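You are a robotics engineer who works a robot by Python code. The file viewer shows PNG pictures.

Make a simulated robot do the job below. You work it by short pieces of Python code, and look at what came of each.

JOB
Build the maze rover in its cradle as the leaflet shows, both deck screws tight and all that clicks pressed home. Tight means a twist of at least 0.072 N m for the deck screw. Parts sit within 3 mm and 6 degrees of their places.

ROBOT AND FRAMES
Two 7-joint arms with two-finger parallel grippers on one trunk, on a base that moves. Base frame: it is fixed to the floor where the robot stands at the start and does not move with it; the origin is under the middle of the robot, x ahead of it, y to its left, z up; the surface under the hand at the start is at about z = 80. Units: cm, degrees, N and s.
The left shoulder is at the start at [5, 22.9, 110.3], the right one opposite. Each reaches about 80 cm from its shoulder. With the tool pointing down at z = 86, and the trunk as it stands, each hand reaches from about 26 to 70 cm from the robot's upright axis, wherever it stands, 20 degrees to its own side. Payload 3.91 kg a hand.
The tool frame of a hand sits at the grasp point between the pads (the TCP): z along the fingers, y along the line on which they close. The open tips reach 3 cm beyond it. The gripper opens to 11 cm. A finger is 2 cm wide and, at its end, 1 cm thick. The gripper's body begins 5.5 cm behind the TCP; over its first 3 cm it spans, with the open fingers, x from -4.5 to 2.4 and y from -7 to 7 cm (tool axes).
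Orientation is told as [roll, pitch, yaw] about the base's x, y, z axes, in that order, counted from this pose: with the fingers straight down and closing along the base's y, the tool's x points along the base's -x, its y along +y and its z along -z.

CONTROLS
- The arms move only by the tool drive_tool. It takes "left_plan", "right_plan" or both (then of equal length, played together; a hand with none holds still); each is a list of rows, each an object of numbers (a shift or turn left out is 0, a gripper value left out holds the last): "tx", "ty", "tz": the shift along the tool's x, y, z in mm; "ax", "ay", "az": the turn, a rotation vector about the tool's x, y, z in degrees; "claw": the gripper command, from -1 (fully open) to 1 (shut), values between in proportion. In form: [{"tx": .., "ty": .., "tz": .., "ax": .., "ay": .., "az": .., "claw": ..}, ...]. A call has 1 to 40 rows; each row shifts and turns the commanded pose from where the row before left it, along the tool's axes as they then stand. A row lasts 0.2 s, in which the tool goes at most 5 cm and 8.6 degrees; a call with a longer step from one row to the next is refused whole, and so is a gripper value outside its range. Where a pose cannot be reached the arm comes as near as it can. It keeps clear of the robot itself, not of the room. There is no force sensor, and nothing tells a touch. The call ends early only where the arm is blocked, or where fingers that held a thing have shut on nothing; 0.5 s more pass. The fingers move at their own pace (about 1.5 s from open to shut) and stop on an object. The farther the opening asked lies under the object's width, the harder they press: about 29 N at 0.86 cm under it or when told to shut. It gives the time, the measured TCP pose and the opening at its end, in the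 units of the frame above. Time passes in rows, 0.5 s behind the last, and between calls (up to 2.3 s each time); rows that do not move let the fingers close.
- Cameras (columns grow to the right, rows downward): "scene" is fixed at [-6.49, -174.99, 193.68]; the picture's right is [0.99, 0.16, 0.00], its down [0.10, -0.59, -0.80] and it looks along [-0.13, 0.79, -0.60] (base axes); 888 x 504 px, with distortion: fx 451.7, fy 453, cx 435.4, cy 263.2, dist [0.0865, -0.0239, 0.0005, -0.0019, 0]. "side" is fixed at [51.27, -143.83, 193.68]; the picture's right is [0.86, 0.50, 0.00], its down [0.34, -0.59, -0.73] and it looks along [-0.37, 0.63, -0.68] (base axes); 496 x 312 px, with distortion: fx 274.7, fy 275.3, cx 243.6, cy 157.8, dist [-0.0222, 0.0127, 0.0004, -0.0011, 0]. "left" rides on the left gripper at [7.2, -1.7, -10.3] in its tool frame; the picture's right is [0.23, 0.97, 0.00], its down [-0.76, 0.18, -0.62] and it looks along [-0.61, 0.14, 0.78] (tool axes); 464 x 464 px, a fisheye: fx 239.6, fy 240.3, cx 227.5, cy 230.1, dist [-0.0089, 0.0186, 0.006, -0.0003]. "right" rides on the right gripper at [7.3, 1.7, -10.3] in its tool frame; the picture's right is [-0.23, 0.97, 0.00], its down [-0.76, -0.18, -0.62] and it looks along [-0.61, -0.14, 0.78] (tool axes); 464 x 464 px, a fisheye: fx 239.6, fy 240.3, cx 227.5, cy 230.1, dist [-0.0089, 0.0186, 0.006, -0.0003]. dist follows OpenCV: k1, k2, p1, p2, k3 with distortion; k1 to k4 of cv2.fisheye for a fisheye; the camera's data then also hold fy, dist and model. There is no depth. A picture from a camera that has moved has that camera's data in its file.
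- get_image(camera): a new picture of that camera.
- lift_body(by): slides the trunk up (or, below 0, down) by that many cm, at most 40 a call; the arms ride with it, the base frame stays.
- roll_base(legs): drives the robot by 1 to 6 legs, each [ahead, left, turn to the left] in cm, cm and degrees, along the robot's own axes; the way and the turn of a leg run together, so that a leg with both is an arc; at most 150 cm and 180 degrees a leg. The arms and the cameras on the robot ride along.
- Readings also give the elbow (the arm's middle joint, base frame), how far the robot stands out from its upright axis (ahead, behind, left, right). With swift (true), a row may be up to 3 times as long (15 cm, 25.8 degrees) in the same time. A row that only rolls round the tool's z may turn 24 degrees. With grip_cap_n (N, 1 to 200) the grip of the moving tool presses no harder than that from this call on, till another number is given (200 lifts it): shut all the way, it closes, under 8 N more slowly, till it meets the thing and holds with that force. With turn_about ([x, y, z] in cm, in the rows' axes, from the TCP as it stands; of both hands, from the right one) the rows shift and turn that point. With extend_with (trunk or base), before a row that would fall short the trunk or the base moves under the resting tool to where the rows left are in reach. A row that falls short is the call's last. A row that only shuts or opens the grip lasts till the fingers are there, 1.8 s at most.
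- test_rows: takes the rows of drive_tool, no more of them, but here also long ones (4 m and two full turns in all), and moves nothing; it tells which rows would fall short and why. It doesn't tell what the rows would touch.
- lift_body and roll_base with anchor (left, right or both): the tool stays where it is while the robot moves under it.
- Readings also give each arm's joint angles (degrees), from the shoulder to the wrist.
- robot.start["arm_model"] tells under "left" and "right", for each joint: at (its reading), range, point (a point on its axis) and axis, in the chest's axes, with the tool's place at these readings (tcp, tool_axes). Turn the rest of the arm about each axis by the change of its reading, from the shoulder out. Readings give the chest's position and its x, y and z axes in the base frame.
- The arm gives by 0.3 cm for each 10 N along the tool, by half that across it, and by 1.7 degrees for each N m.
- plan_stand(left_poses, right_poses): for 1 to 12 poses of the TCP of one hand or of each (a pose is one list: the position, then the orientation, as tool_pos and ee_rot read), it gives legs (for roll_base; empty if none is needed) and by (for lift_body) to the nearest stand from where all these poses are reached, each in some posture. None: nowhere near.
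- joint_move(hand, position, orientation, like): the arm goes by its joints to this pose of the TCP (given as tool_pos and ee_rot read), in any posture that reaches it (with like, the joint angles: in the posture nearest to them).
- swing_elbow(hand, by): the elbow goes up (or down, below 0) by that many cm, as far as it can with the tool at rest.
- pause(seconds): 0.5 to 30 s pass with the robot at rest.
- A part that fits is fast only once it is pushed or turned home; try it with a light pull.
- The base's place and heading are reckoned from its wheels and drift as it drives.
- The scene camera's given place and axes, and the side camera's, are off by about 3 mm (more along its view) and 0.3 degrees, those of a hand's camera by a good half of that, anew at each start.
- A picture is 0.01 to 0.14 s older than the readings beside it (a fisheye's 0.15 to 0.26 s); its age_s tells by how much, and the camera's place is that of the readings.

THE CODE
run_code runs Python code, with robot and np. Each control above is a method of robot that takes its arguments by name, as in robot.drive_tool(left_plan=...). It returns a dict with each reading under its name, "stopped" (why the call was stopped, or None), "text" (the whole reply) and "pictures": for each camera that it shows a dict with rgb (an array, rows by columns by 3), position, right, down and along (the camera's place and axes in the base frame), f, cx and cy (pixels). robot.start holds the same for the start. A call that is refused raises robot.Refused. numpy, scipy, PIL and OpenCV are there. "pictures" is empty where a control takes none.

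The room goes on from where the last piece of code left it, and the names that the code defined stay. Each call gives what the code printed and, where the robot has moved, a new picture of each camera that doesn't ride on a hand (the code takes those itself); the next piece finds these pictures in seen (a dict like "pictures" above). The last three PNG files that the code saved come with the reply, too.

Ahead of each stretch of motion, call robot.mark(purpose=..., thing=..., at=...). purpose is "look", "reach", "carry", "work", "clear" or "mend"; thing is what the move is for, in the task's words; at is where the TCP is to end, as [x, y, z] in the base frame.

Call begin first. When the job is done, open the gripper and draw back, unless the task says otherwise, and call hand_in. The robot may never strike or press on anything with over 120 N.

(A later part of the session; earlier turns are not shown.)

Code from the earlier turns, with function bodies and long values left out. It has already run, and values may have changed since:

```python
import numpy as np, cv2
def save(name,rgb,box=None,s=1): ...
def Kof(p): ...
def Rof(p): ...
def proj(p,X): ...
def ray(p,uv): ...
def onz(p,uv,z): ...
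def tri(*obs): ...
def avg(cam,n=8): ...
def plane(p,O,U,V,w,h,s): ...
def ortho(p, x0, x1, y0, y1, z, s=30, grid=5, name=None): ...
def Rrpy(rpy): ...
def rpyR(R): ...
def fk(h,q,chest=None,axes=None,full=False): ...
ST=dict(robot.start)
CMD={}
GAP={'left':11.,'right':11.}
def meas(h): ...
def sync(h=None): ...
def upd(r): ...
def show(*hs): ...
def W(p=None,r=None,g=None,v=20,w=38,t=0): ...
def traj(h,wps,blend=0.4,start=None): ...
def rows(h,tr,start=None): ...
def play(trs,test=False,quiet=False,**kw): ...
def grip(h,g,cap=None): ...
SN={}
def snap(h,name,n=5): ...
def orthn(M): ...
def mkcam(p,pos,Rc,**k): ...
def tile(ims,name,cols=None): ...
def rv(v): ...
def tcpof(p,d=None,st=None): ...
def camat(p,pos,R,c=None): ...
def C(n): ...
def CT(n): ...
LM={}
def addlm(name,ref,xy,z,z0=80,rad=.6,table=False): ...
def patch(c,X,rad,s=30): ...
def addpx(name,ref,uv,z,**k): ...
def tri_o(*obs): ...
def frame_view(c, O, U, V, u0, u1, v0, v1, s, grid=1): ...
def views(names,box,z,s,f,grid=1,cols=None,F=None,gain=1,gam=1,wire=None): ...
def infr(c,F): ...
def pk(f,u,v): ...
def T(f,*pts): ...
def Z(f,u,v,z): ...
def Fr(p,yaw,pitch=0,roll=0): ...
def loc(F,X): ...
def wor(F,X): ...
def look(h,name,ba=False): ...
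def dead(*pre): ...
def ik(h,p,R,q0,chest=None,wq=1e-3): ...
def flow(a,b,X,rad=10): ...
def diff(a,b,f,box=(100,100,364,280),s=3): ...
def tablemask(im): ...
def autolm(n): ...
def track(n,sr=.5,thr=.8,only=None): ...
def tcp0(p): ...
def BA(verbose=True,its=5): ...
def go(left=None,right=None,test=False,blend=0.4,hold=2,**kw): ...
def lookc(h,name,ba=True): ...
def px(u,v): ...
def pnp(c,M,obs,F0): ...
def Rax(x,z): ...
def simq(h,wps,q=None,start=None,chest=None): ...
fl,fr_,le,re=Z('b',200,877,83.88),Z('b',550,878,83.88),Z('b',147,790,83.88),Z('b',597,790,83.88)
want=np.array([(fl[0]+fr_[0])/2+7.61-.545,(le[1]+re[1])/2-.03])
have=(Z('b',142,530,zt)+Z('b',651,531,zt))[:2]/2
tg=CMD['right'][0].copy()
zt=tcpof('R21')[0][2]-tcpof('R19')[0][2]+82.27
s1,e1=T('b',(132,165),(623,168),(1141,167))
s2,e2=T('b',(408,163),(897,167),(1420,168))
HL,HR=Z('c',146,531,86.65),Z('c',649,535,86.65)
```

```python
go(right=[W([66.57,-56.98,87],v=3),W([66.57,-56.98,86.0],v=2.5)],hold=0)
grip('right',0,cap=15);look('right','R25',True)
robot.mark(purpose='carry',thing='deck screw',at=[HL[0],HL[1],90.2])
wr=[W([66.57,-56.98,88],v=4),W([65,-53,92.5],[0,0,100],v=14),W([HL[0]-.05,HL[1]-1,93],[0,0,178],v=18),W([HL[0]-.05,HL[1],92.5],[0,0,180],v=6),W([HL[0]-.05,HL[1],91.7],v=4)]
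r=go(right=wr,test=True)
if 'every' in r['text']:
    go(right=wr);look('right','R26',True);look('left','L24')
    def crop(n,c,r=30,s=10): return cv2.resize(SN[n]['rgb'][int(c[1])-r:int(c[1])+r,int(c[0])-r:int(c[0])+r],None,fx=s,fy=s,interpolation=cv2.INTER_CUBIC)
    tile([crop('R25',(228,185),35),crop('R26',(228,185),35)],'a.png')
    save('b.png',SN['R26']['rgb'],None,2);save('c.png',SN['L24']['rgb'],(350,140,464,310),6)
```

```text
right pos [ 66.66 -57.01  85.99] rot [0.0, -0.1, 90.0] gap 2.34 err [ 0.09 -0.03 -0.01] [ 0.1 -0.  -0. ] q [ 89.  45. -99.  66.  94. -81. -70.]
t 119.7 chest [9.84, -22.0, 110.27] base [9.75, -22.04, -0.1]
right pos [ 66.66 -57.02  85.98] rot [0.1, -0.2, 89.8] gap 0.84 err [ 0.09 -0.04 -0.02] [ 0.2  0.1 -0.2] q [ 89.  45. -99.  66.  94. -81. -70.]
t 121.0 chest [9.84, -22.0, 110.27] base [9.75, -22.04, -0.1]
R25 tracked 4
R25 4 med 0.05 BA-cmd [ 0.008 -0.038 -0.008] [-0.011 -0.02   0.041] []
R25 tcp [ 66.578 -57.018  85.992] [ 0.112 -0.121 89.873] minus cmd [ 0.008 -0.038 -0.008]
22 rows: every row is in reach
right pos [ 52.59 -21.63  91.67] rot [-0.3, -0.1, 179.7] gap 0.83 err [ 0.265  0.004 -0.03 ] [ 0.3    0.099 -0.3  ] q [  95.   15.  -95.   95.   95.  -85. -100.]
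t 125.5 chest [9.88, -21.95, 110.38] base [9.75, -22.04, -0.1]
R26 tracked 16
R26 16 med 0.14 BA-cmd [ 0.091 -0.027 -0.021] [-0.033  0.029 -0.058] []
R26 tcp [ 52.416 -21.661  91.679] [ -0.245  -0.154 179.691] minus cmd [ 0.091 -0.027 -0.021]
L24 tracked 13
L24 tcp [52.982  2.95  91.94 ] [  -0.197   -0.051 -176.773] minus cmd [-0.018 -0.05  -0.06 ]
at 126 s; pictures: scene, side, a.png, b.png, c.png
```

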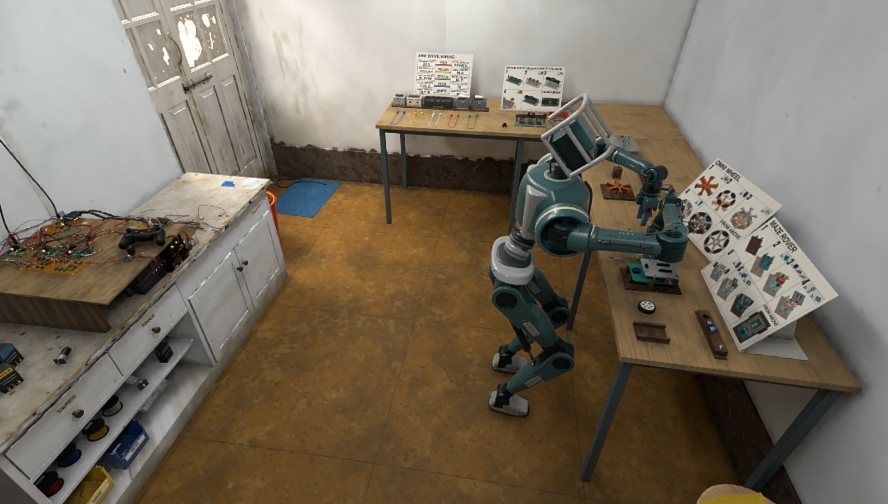

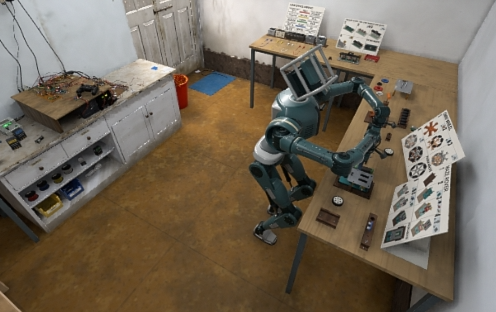

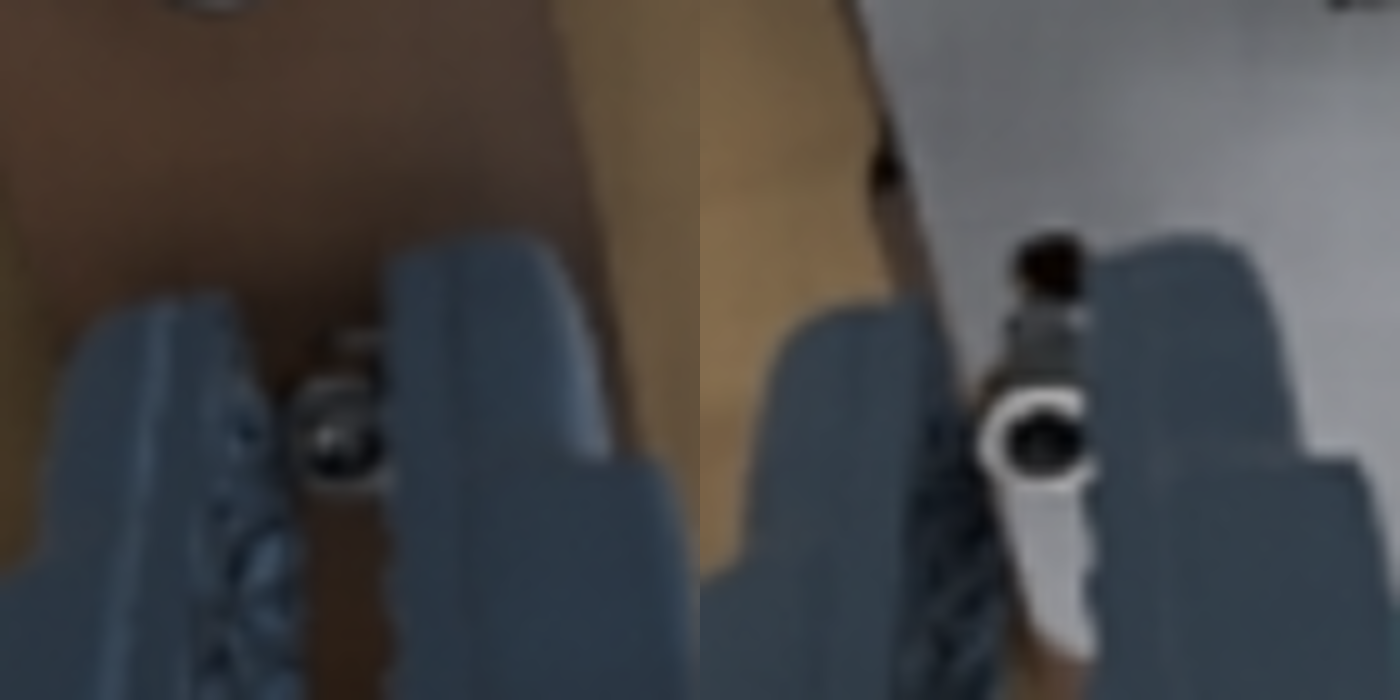

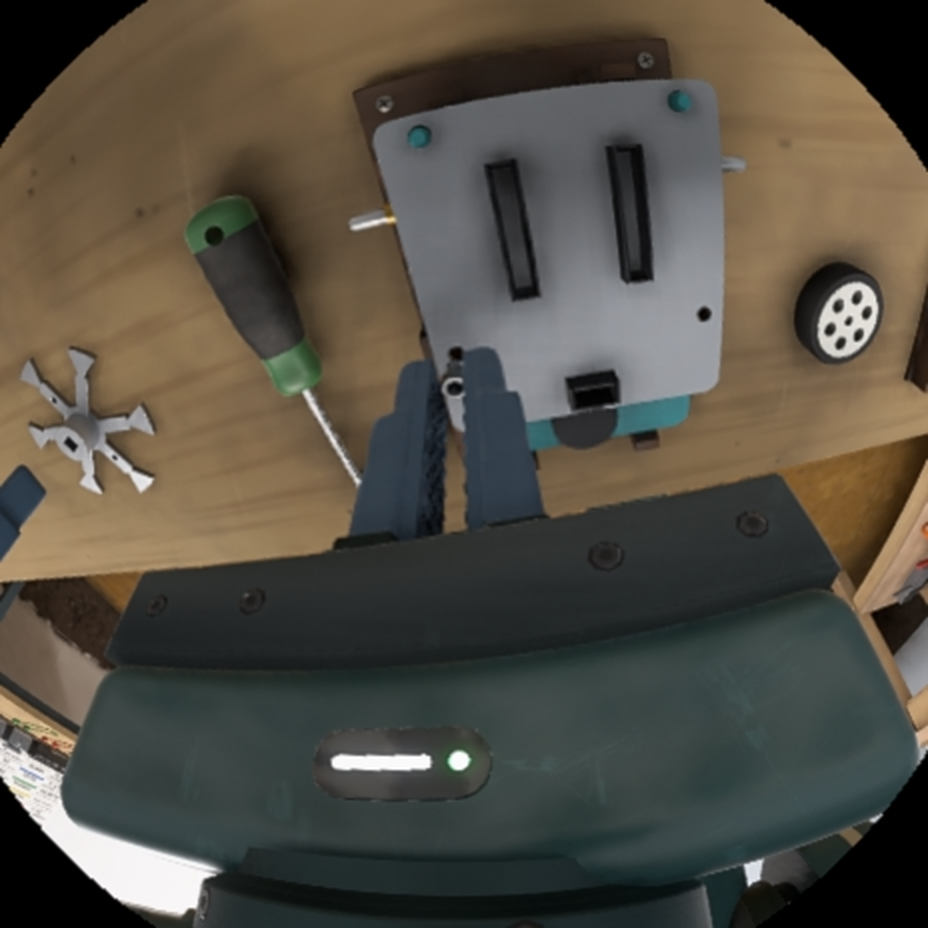

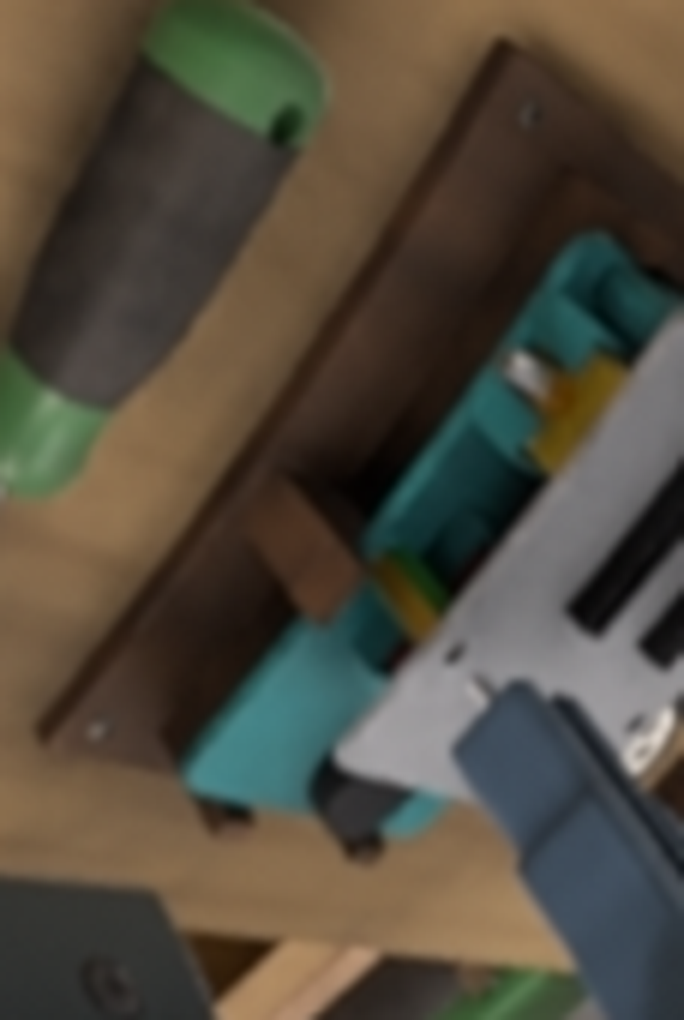

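```python
BA(['L24','R26'],3)
cr,cl=C('R26'),C('L24')
tip=tri((cr,(227.2,182.3)),(cl,(474/6+349.5,684/6+139.5)));hole=tri((cr,(227.8,176.3)),(cl,(456/6+349.5,652/6+139.5)))
print('tip',tip,'hole',hole,onz(cr,(227.8,176.3),86.65),LM['dhL']['X'],LM['dhR']['X'])
p,R=tcpof('R26');print('head',onz(cr,(226.3,193),p[2]-2.66),'axis',p+R@[0,0,2.7],p+R@[0,0,4])
```

```text
L24 13 med 0.10 BA-cmd [-0.04  -0.036 -0.085] [ 0.039 -0.021 -0.079] []
R26 16 med 0.14 BA-cmd [ 0.086 -0.033 -0.019] [-0.03   0.023 -0.058] []
tip (array([ 52.333, -21.66 ,  87.514]), [array([0.1, 0.5]), array([ 0.1, -0.3])]) hole (array([ 52.395, -21.708,  86.684]), [array([0. , 0.1]), array([ 0. , -0.1])]) [ 52.39  -21.705  86.65 ] [ 52.39  -21.681  86.681] [ 52.305 -30.861  86.708]
head [ 52.42  -21.628  89.021] axis [ 52.404 -21.655  88.981] [ 52.401 -21.649  87.681]
at 126 s; pictures: none, as the robot has not moved
```

```python
tg=CMD['right'][0].copy();tg[:2]+=[0.0,-.04]
robot.mark(purpose='work',thing='deck screw',at=[tg[0],tg[1],90.2])
go(right=[W([tg[0],tg[1],91.3],v=2),W([tg[0],tg[1],90.25],v=1.2)]);lookc('right','R27');look('left','L25')
tile([crop('R26',(228,185),30,8),crop('R27',(228,185),30,8),crop('L25',(425,250),30,8)],'a.png')
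```

```text
right pos [ 52.36 -21.7   90.31] rot [0.0, 0.0, 179.8] gap 0.83 err [ 0.035 -0.026  0.06 ] [ 0.   0.  -0.2] q [  94.   14.  -96.   95.   93.  -84. -100.]
t 127.6 chest [9.88, -21.95, 110.38] base [9.75, -22.04, -0.1]
R27 14 med 0.13 BA-cmd [ 0.058 -0.081 -0.008] [-0.041  0.011 -0.002] []
R27 tcp [ 52.384 -21.754  90.242] [  0.026  -0.068 179.912]
L25 tracked 12
L25 tcp [52.981  2.95  91.936] [  -0.197   -0.059 -176.771] minus cmd [-0.019 -0.05  -0.064]
at 128 s; pictures: scene, side, a.png
```

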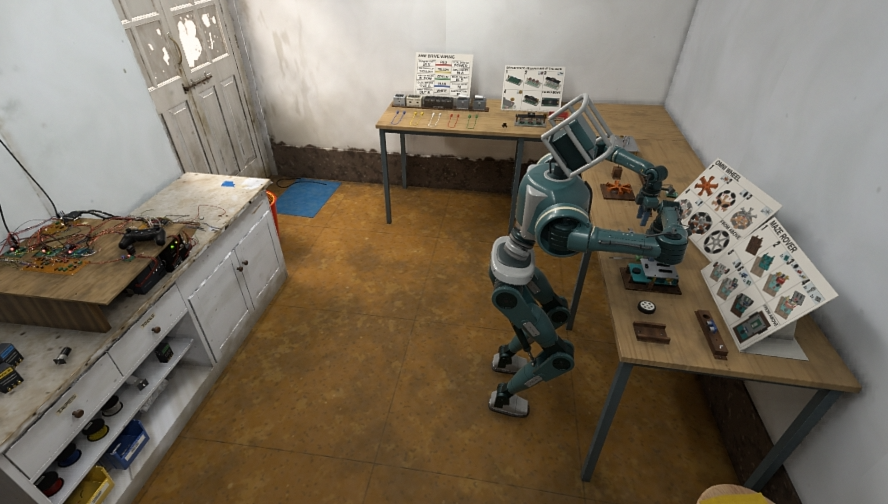

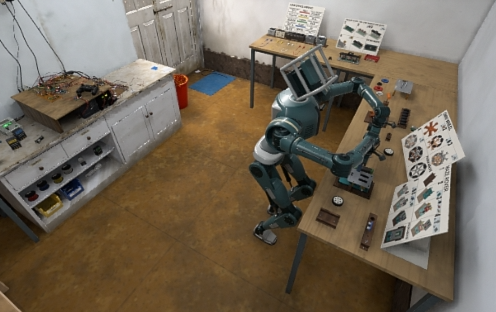

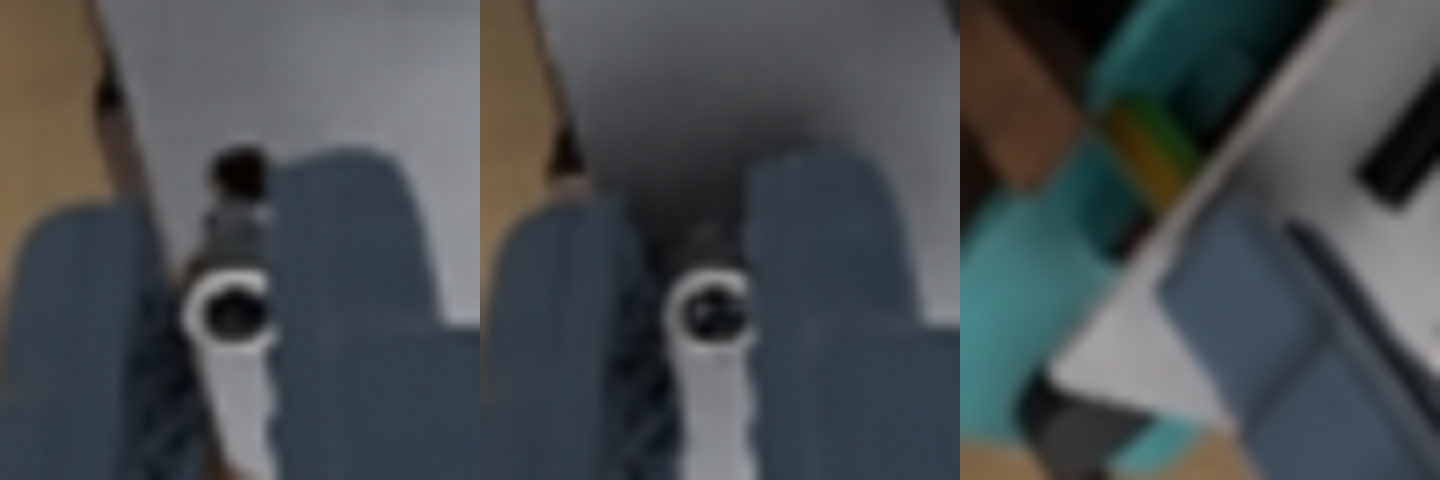

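```python
tg[1]+=.02
go(right=[W([tg[0],tg[1],89.95],v=.8)]);lookc('right','R28')
tile([crop('R27',(228,185),30,8),crop('R28',(228,185),30,8)],'a.png');diff('R27','R28','b')
```

```text
right pos [ 52.4  -21.71  90.16] rot [0.0, 0.0, 179.8] gap 0.83 err [ 0.075 -0.056  0.21 ] [ 0.   0.  -0.2] q [  94.   14.  -96.   95.   93.  -84. -100.]
t 128.9 chest [9.87, -21.95, 110.38] base [9.75, -22.04, -0.1]
R28 14 med 0.11 BA-cmd [ 0.051 -0.105  0.144] [-0.008  0.032 -0.008] []
R28 tcp [ 52.376 -21.759  90.094] [ -0.01   -0.041 179.913]
at 129 s; pictures: scene, side, a.png, b.png
```

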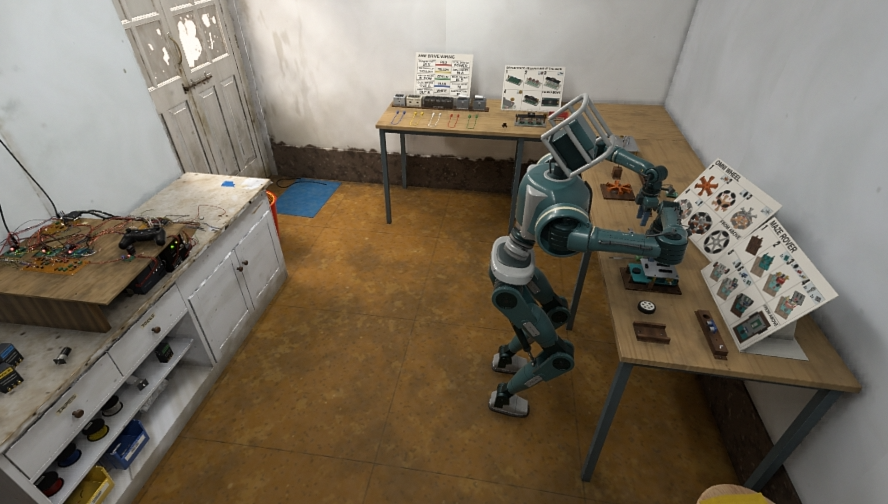

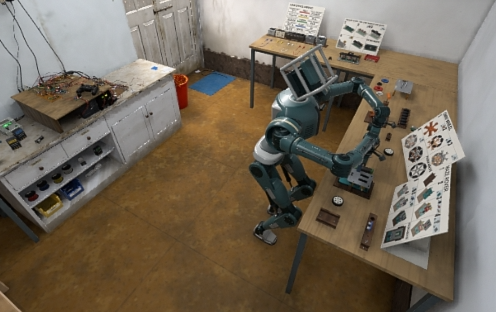

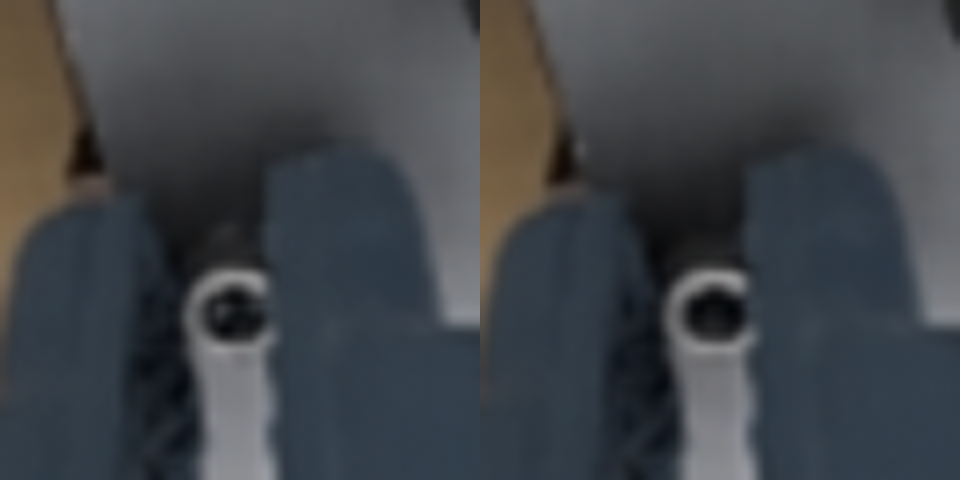

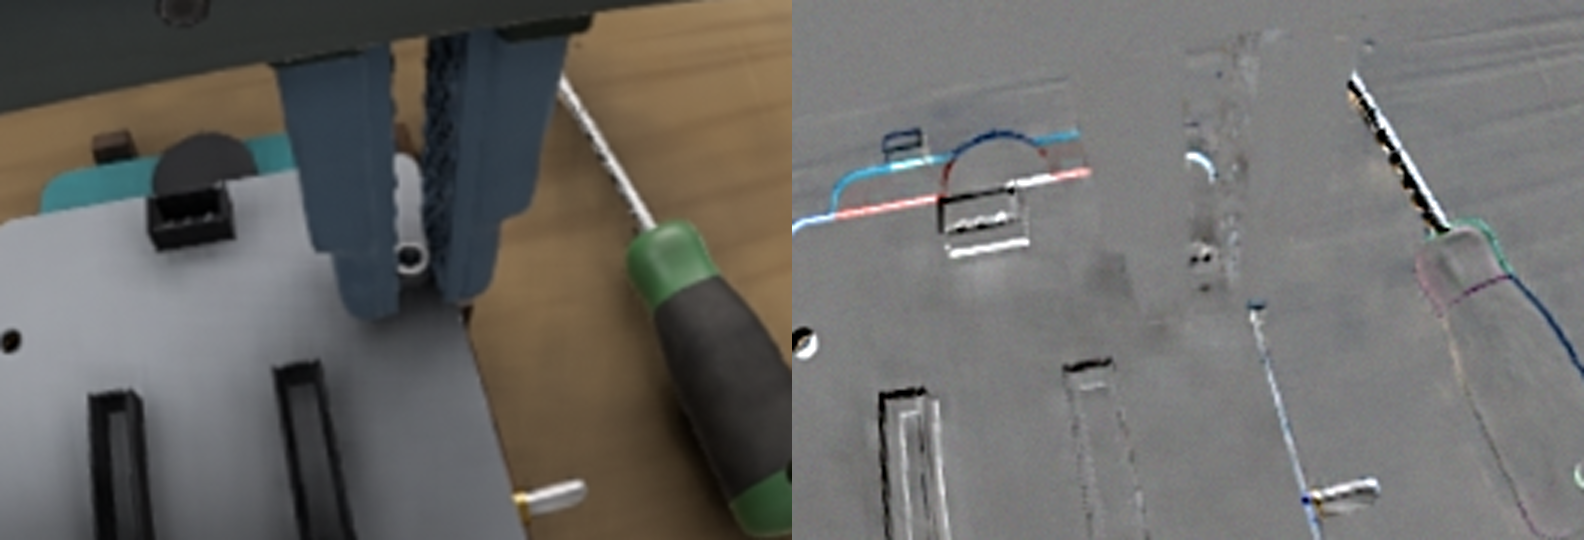

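```python
def roll(h,deg,step=22,hold=2,**kw):
    n=int(np.ceil(abs(deg)/step));p,R=CMD[h]
    w=np.ones(n+1);w[0]=w[-1]=.5;s=np.cumsum(w)/w.sum()
    tr=[(p,R@rv([0,0,deg*a]),GAP[h]) for a in s]
    return play({h:tr+[tr[-1]]*hold},**kw)
_rows=rows
def rows(h,tr,start=None): return [{k:(0. if abs(v)<1e-7 and k!='claw' else v) for k,v in d.items()} for d in _rows(h,tr,start)]
r=roll('right',262);lookc('right','R29')
tile([crop('R28',(228,185),30,8),crop('R29',(228,185),30,8)],'a.png');save('b.png',SN['R29']['rgb'],None,2)
```

```text
right pos [ 52.39 -21.49  89.97] rot [0.2, 0.1, -82.2] gap 0.83 err [0.065 0.164 0.02 ] [ 0.127 -0.184 -0.2  ] q [  98.   14. -101.   95.   97.  -80.  162.]
t 132.1 chest [9.87, -21.95, 110.38] base [9.75, -22.04, -0.1]
R29 3 med 0.30 BA-cmd [ 0.036 -0.079  0.265] [0.038 0.041 0.111] []
R29 tcp [ 52.361 -21.733  90.215] [  0.123   0.216 -82.112]
at 132 s; pictures: scene, side, a.png, b.png
```

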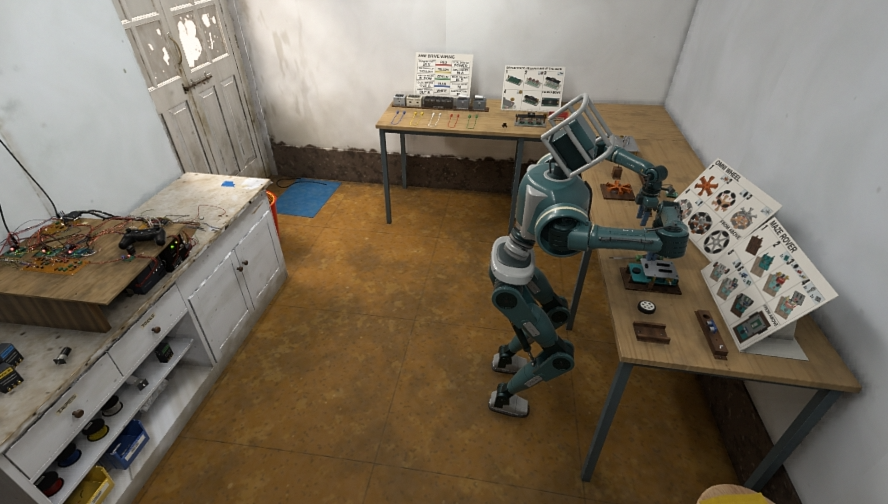

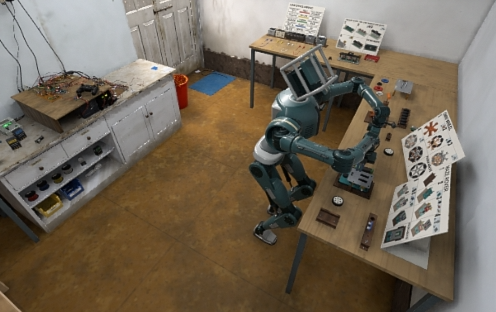

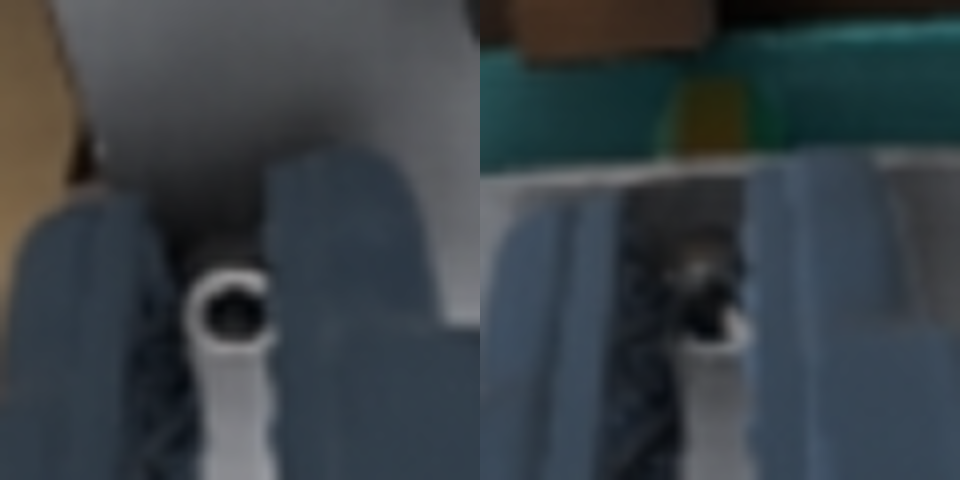

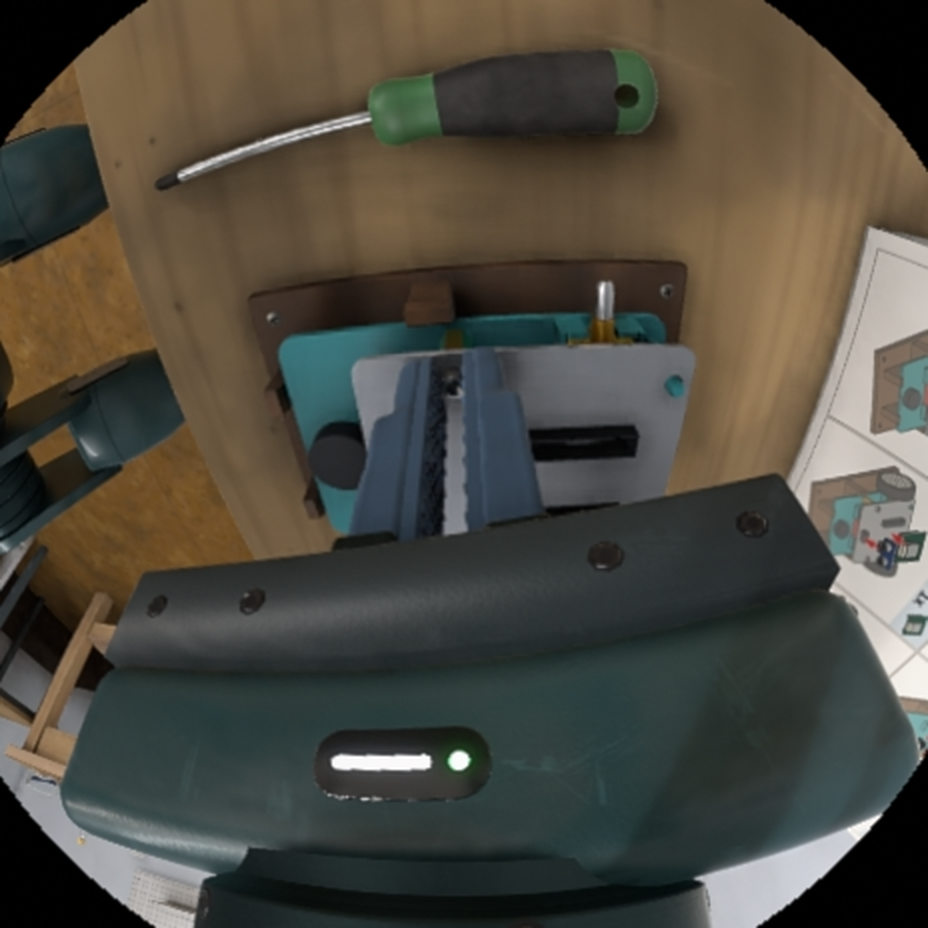

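```python
look('left','L26')
go(right=[W([tg[0],tg[1],90.35],v=1.5)]);lookc('right','R30');look('left','L27')
diff('R29','R30','a',(100,100,364,280));diff('L26','L27','b',(350,140,464,310),5)
```

```text
L26 tracked 12
L26 tcp [52.977  2.95  91.94 ] [  -0.198   -0.053 -176.771] minus cmd [-0.023 -0.05  -0.06 ]
right pos [ 52.27 -21.66  90.09] rot [0.3, 0.2, -82.1] gap 0.83 err [-0.055 -0.006 -0.26 ] [ 0.24  -0.269 -0.101] q [  98.   14. -101.   95.   97.  -80.  162.]
t 133.3 chest [9.89, -21.95, 110.38] base [9.75, -22.04, -0.1]
R30 5 med 0.11 BA-cmd [ 0.065 -0.129 -0.093] [-0.006  0.007 -0.025] []
R30 tcp [ 52.39  -21.782  90.257] [  0.258   0.178 -82.045]
L27 tracked 11
L27 tcp [52.987  2.95  91.94 ] [  -0.198   -0.059 -176.772] minus cmd [-0.013 -0.05  -0.06 ]
at 133 s; pictures: scene, side, a.png, b.png
```

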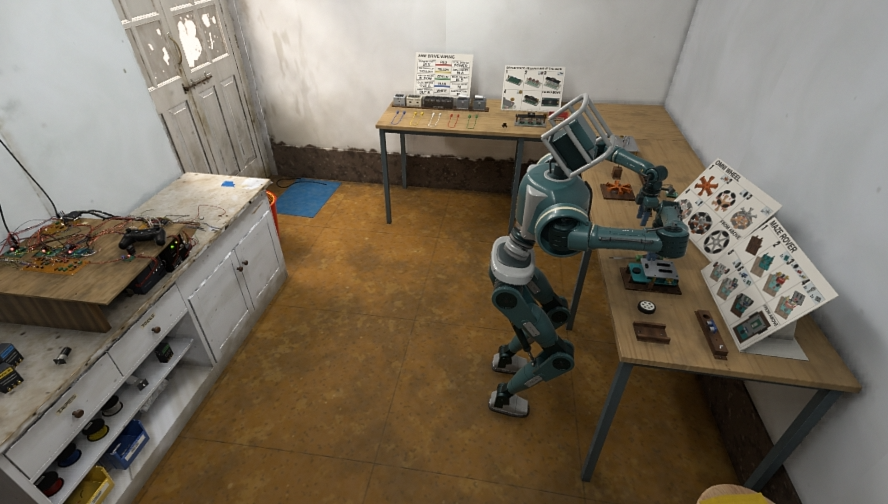

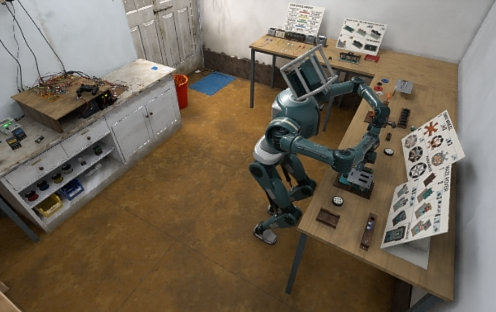

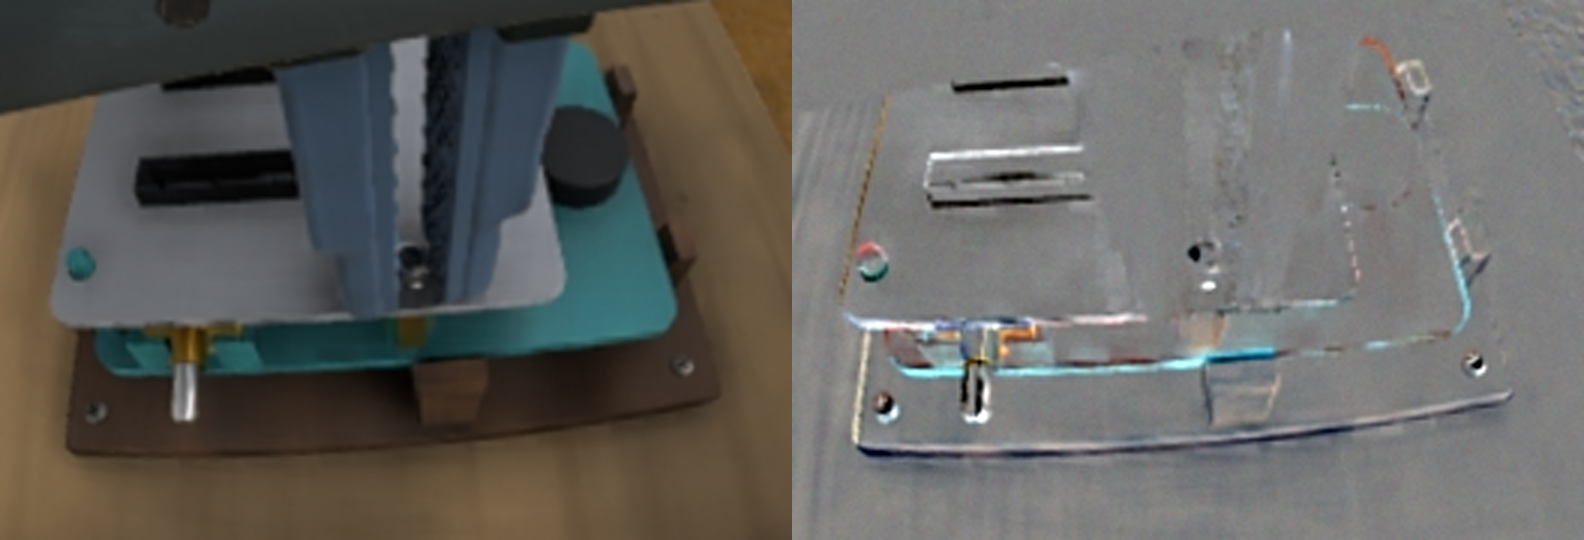

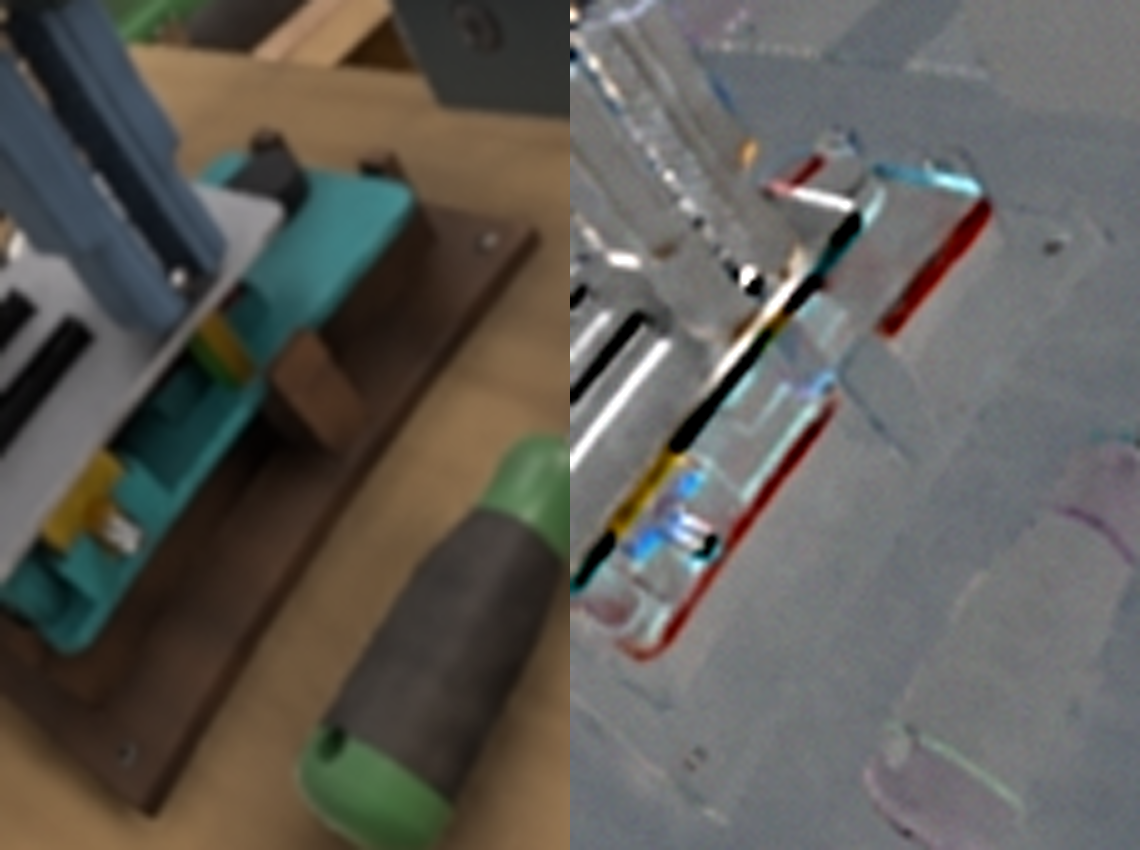

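```python
go(right=[W([tg[0],tg[1],90.03],v=1.5)],hold=0,quiet=True)
grip('right',1.9);look('right','R31');look('left','L28')
def dz(h,d): 
    p,R=CMD[h];return play({h:[(p+[0,0,d],R,GAP[h])]},quiet=True)
roll('right',-326,hold=0,quiet=True);grip('right',0,cap=12);dz('right',-.12)
roll('right',326,hold=0);grip('right',1.9);look('right','R32');look('left','L29')
diff('R31','R32','a',(180,150,280,230),8);diff('L28','L29','b',(400,225,455,280),12)
for X in ([59.8,-22.2,86.9],[44.3,-20.75,80.8],[49.1,-21.1,86.65],[52.39,-21.7,87.3]): print(X,*flow('R31','R32',X,6))
```

```text
right pos [ 52.39 -21.62  90.06] rot [0.3, 0.2, -82.1] gap 1.92 err [0.065 0.034 0.03 ] [ 0.24  -0.269 -0.101] q [  98.   14. -101.   95.   96.  -80.  162.]
t 134.7 chest [9.88, -21.95, 110.38] base [9.75, -22.04, -0.1]
R31 tracked 4
R31 tcp [ 52.369 -21.685  90.029] [  0.24    0.161 -82.061] minus cmd [ 0.043 -0.032 -0.001]
L28 tracked 10
L28 tcp [52.981  2.954 91.936] [  -0.197   -0.059 -176.771] minus cmd [-0.019 -0.046 -0.064]
right pos [ 52.4  -21.65  90.05] rot [0.2, -0.2, -115.9] gap 0.81 err [0.075 0.004 0.02 ] [-0.267 -0.092  0.1  ] q [  92.   14.  -95.   95.   92.  -86. -164.]
t 139.3 chest [9.94, -21.99, 110.48] base [9.75, -22.04, -0.1]
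right pos [ 52.41 -21.58  90.02] rot [-0.2, -0.1, -82.1] gap 0.8 err [0.085 0.074 0.11 ] [-0.127  0.184 -0.1  ] q [  97.   14. -101.   95.   96.  -81.  162.]
t 143.2 chest [9.84, -21.93, 110.46] base [9.75, -22.04, -0.1]
right pos [ 52.4  -21.58  90.01] rot [-0.2, 0.0, -82.2] gap 1.92 err [0.075 0.074 0.1  ] [-0.027  0.198 -0.2  ] q [  97.   14. -101.   95.   96.  -81.  162.]
t 143.7 chest [9.84, -21.93, 110.46] base [9.75, -22.04, -0.1]
R32 tracked 4
R32 tcp [ 52.359 -21.674  89.944] [ -0.169  -0.045 -82.16 ] minus cmd [ 0.033 -0.021  0.034]
L29 tracked 12
L29 tcp [52.981  2.954 91.94 ] [  -0.197   -0.057 -176.771] minus cmd [-0.019 -0.046 -0.06 ]
[59.8, -22.2, 86.9] moved px [1.066 0.38 ] if still [1.138 0.742]
[44.3, -20.75, 80.8] moved px [ 0.366 -0.281] if still [ 0.512 -0.144]
[49.1, -21.1, 86.65] moved px [-0.079  0.445] if still [0.278 0.442]
[52.39, -21.7, 87.3] moved px [ 0.24  -0.141] if still [0.442 0.624]
at 144 s; pictures: scene, side, a.png, b.png
```

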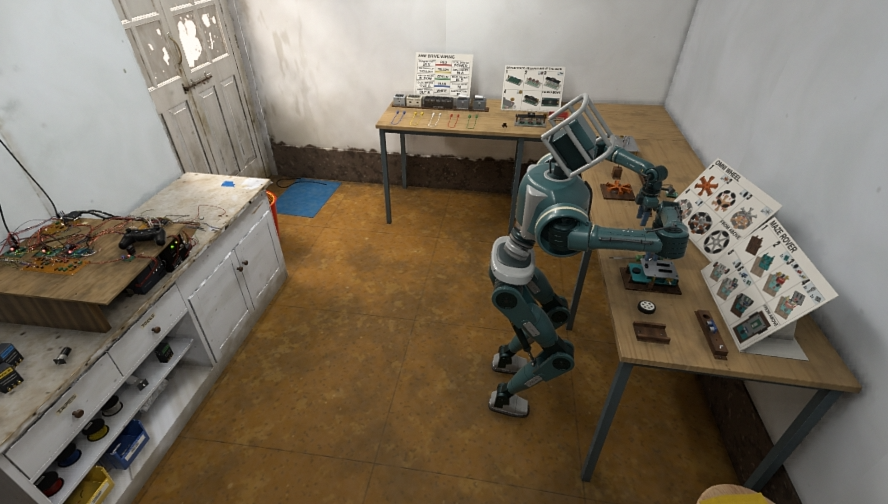

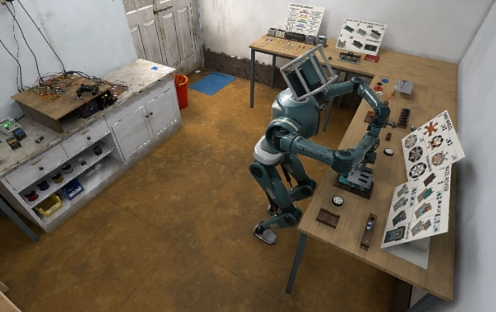

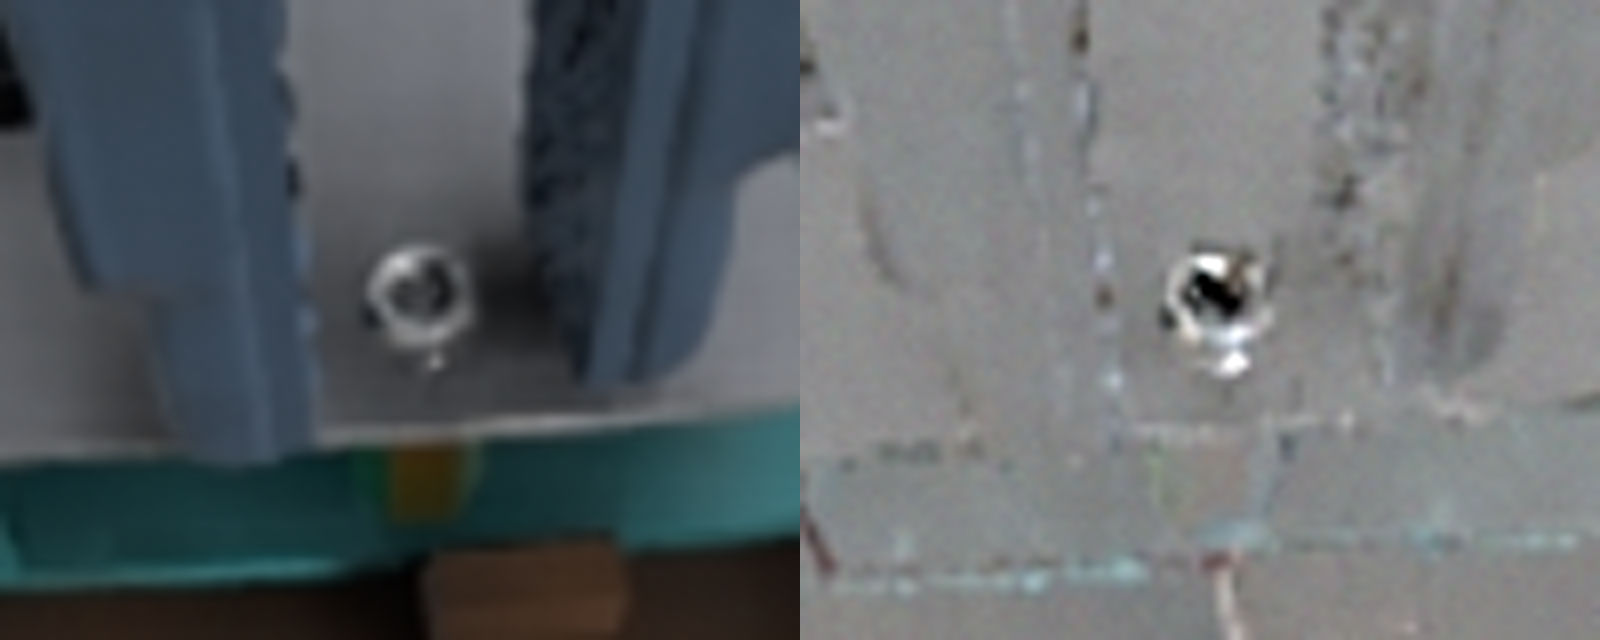

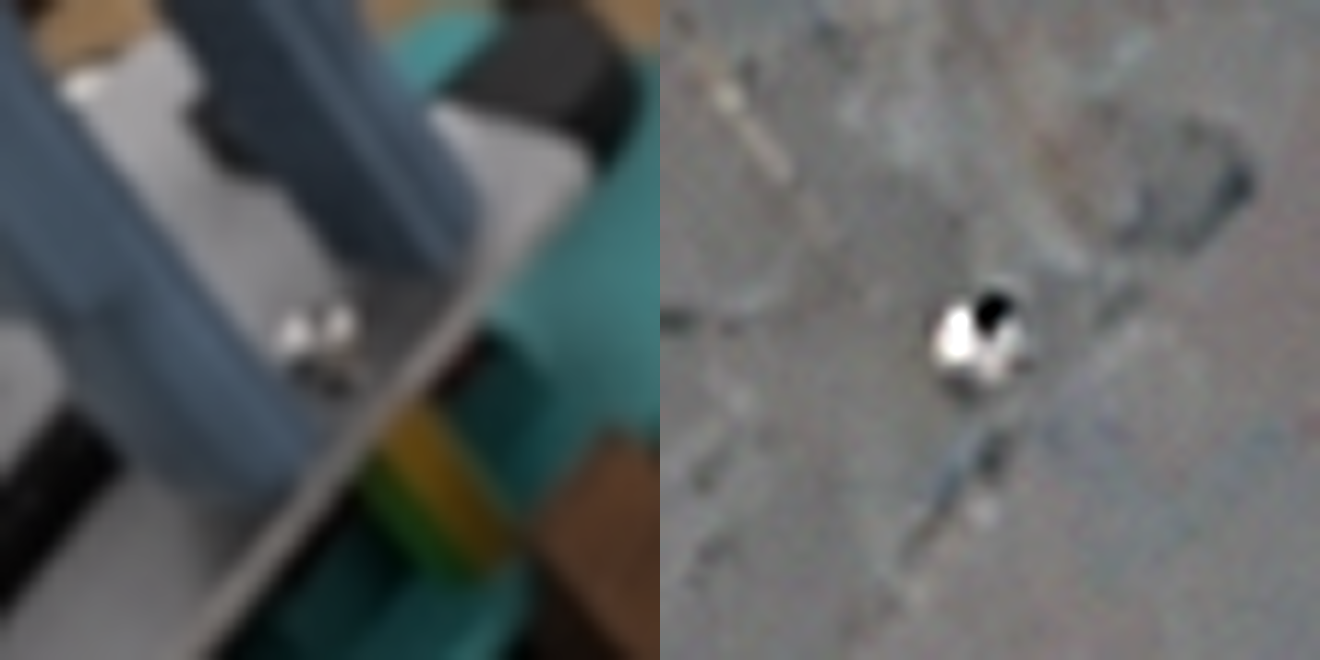

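```python
def stroke(d=-.07,deg=326,cap=12):
    roll('right',-deg,hold=0,quiet=True,step=23.5)
    r=robot.drive_tool(right_plan=[{'claw':1.}],grip_cap_n=cap);upd(r);GAP['right']=0
    if ST['right_finger_gap']<.6: print('no head in the fingers',ST['right_finger_gap']);return False
    p,R=CMD['right'];n=int(np.ceil(deg/23.5));w=np.ones(n+1);w[0]=w[-1]=.5;s=np.cumsum(w)/w.sum();p=p+[0,0,d]
    r=play({'right':([(p,R,0)] if d else [])+[(p,R@rv([0,0,deg*a]),0) for a in s]})
    r2=robot.drive_tool(right_plan=[{'claw':1-1.9/5.5}]);upd(r2);GAP['right']=1.9
    return not r.get('stopped')
for i in range(3):
    if not stroke(-.06): break
look('right','R33');look('left','L30')
diff('R32','R33','a',(180,150,280,230),8);diff('L29','L30','b',(400,225,455,280),12)
```

```text
right pos [ 52.43 -21.55  89.77] rot [-0.2, 0.0, -81.9] gap 0.78 err [ 0.105  0.104 -0.08 ] [-0.028  0.198  0.1  ] q [  97.   14. -100.   95.   96.  -81.  162.]
t 152.4 chest [9.85, -21.98, 110.18] base [9.75, -22.04, -0.1]
right pos [ 52.38 -21.61  89.75] rot [-0.1, 0.0, -82.0] gap 0.79 err [ 0.055  0.044 -0.04 ] [-0.014  0.099  0.   ] q [  97.   14. -101.   95.   96.  -81.  162.]
t 161.7 chest [9.77, -21.96, 110.24] base [9.75, -22.04, -0.1]
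right pos [ 52.34 -21.66  89.63] rot [-0.2, 0.2, -82.3] gap 0.83 err [ 0.015 -0.006 -0.1  ] [ 0.171  0.225 -0.3  ] q [  97.   14. -101.   95.   96.  -80.  162.]
t 170.7 chest [9.78, -21.97, 110.23] base [9.75, -22.04, -0.1]
R33 tracked 3
R33 tcp [ 52.339 -21.721  89.703] [ -0.164   0.219 -82.259] minus cmd [ 0.013 -0.067 -0.027]
L30 tracked 12
L30 tcp [52.981  2.954 91.94 ] [  -0.196   -0.054 -176.771] minus cmd [-0.019 -0.046 -0.06 ]
at 171 s; pictures: scene, side, a.png, b.png
```

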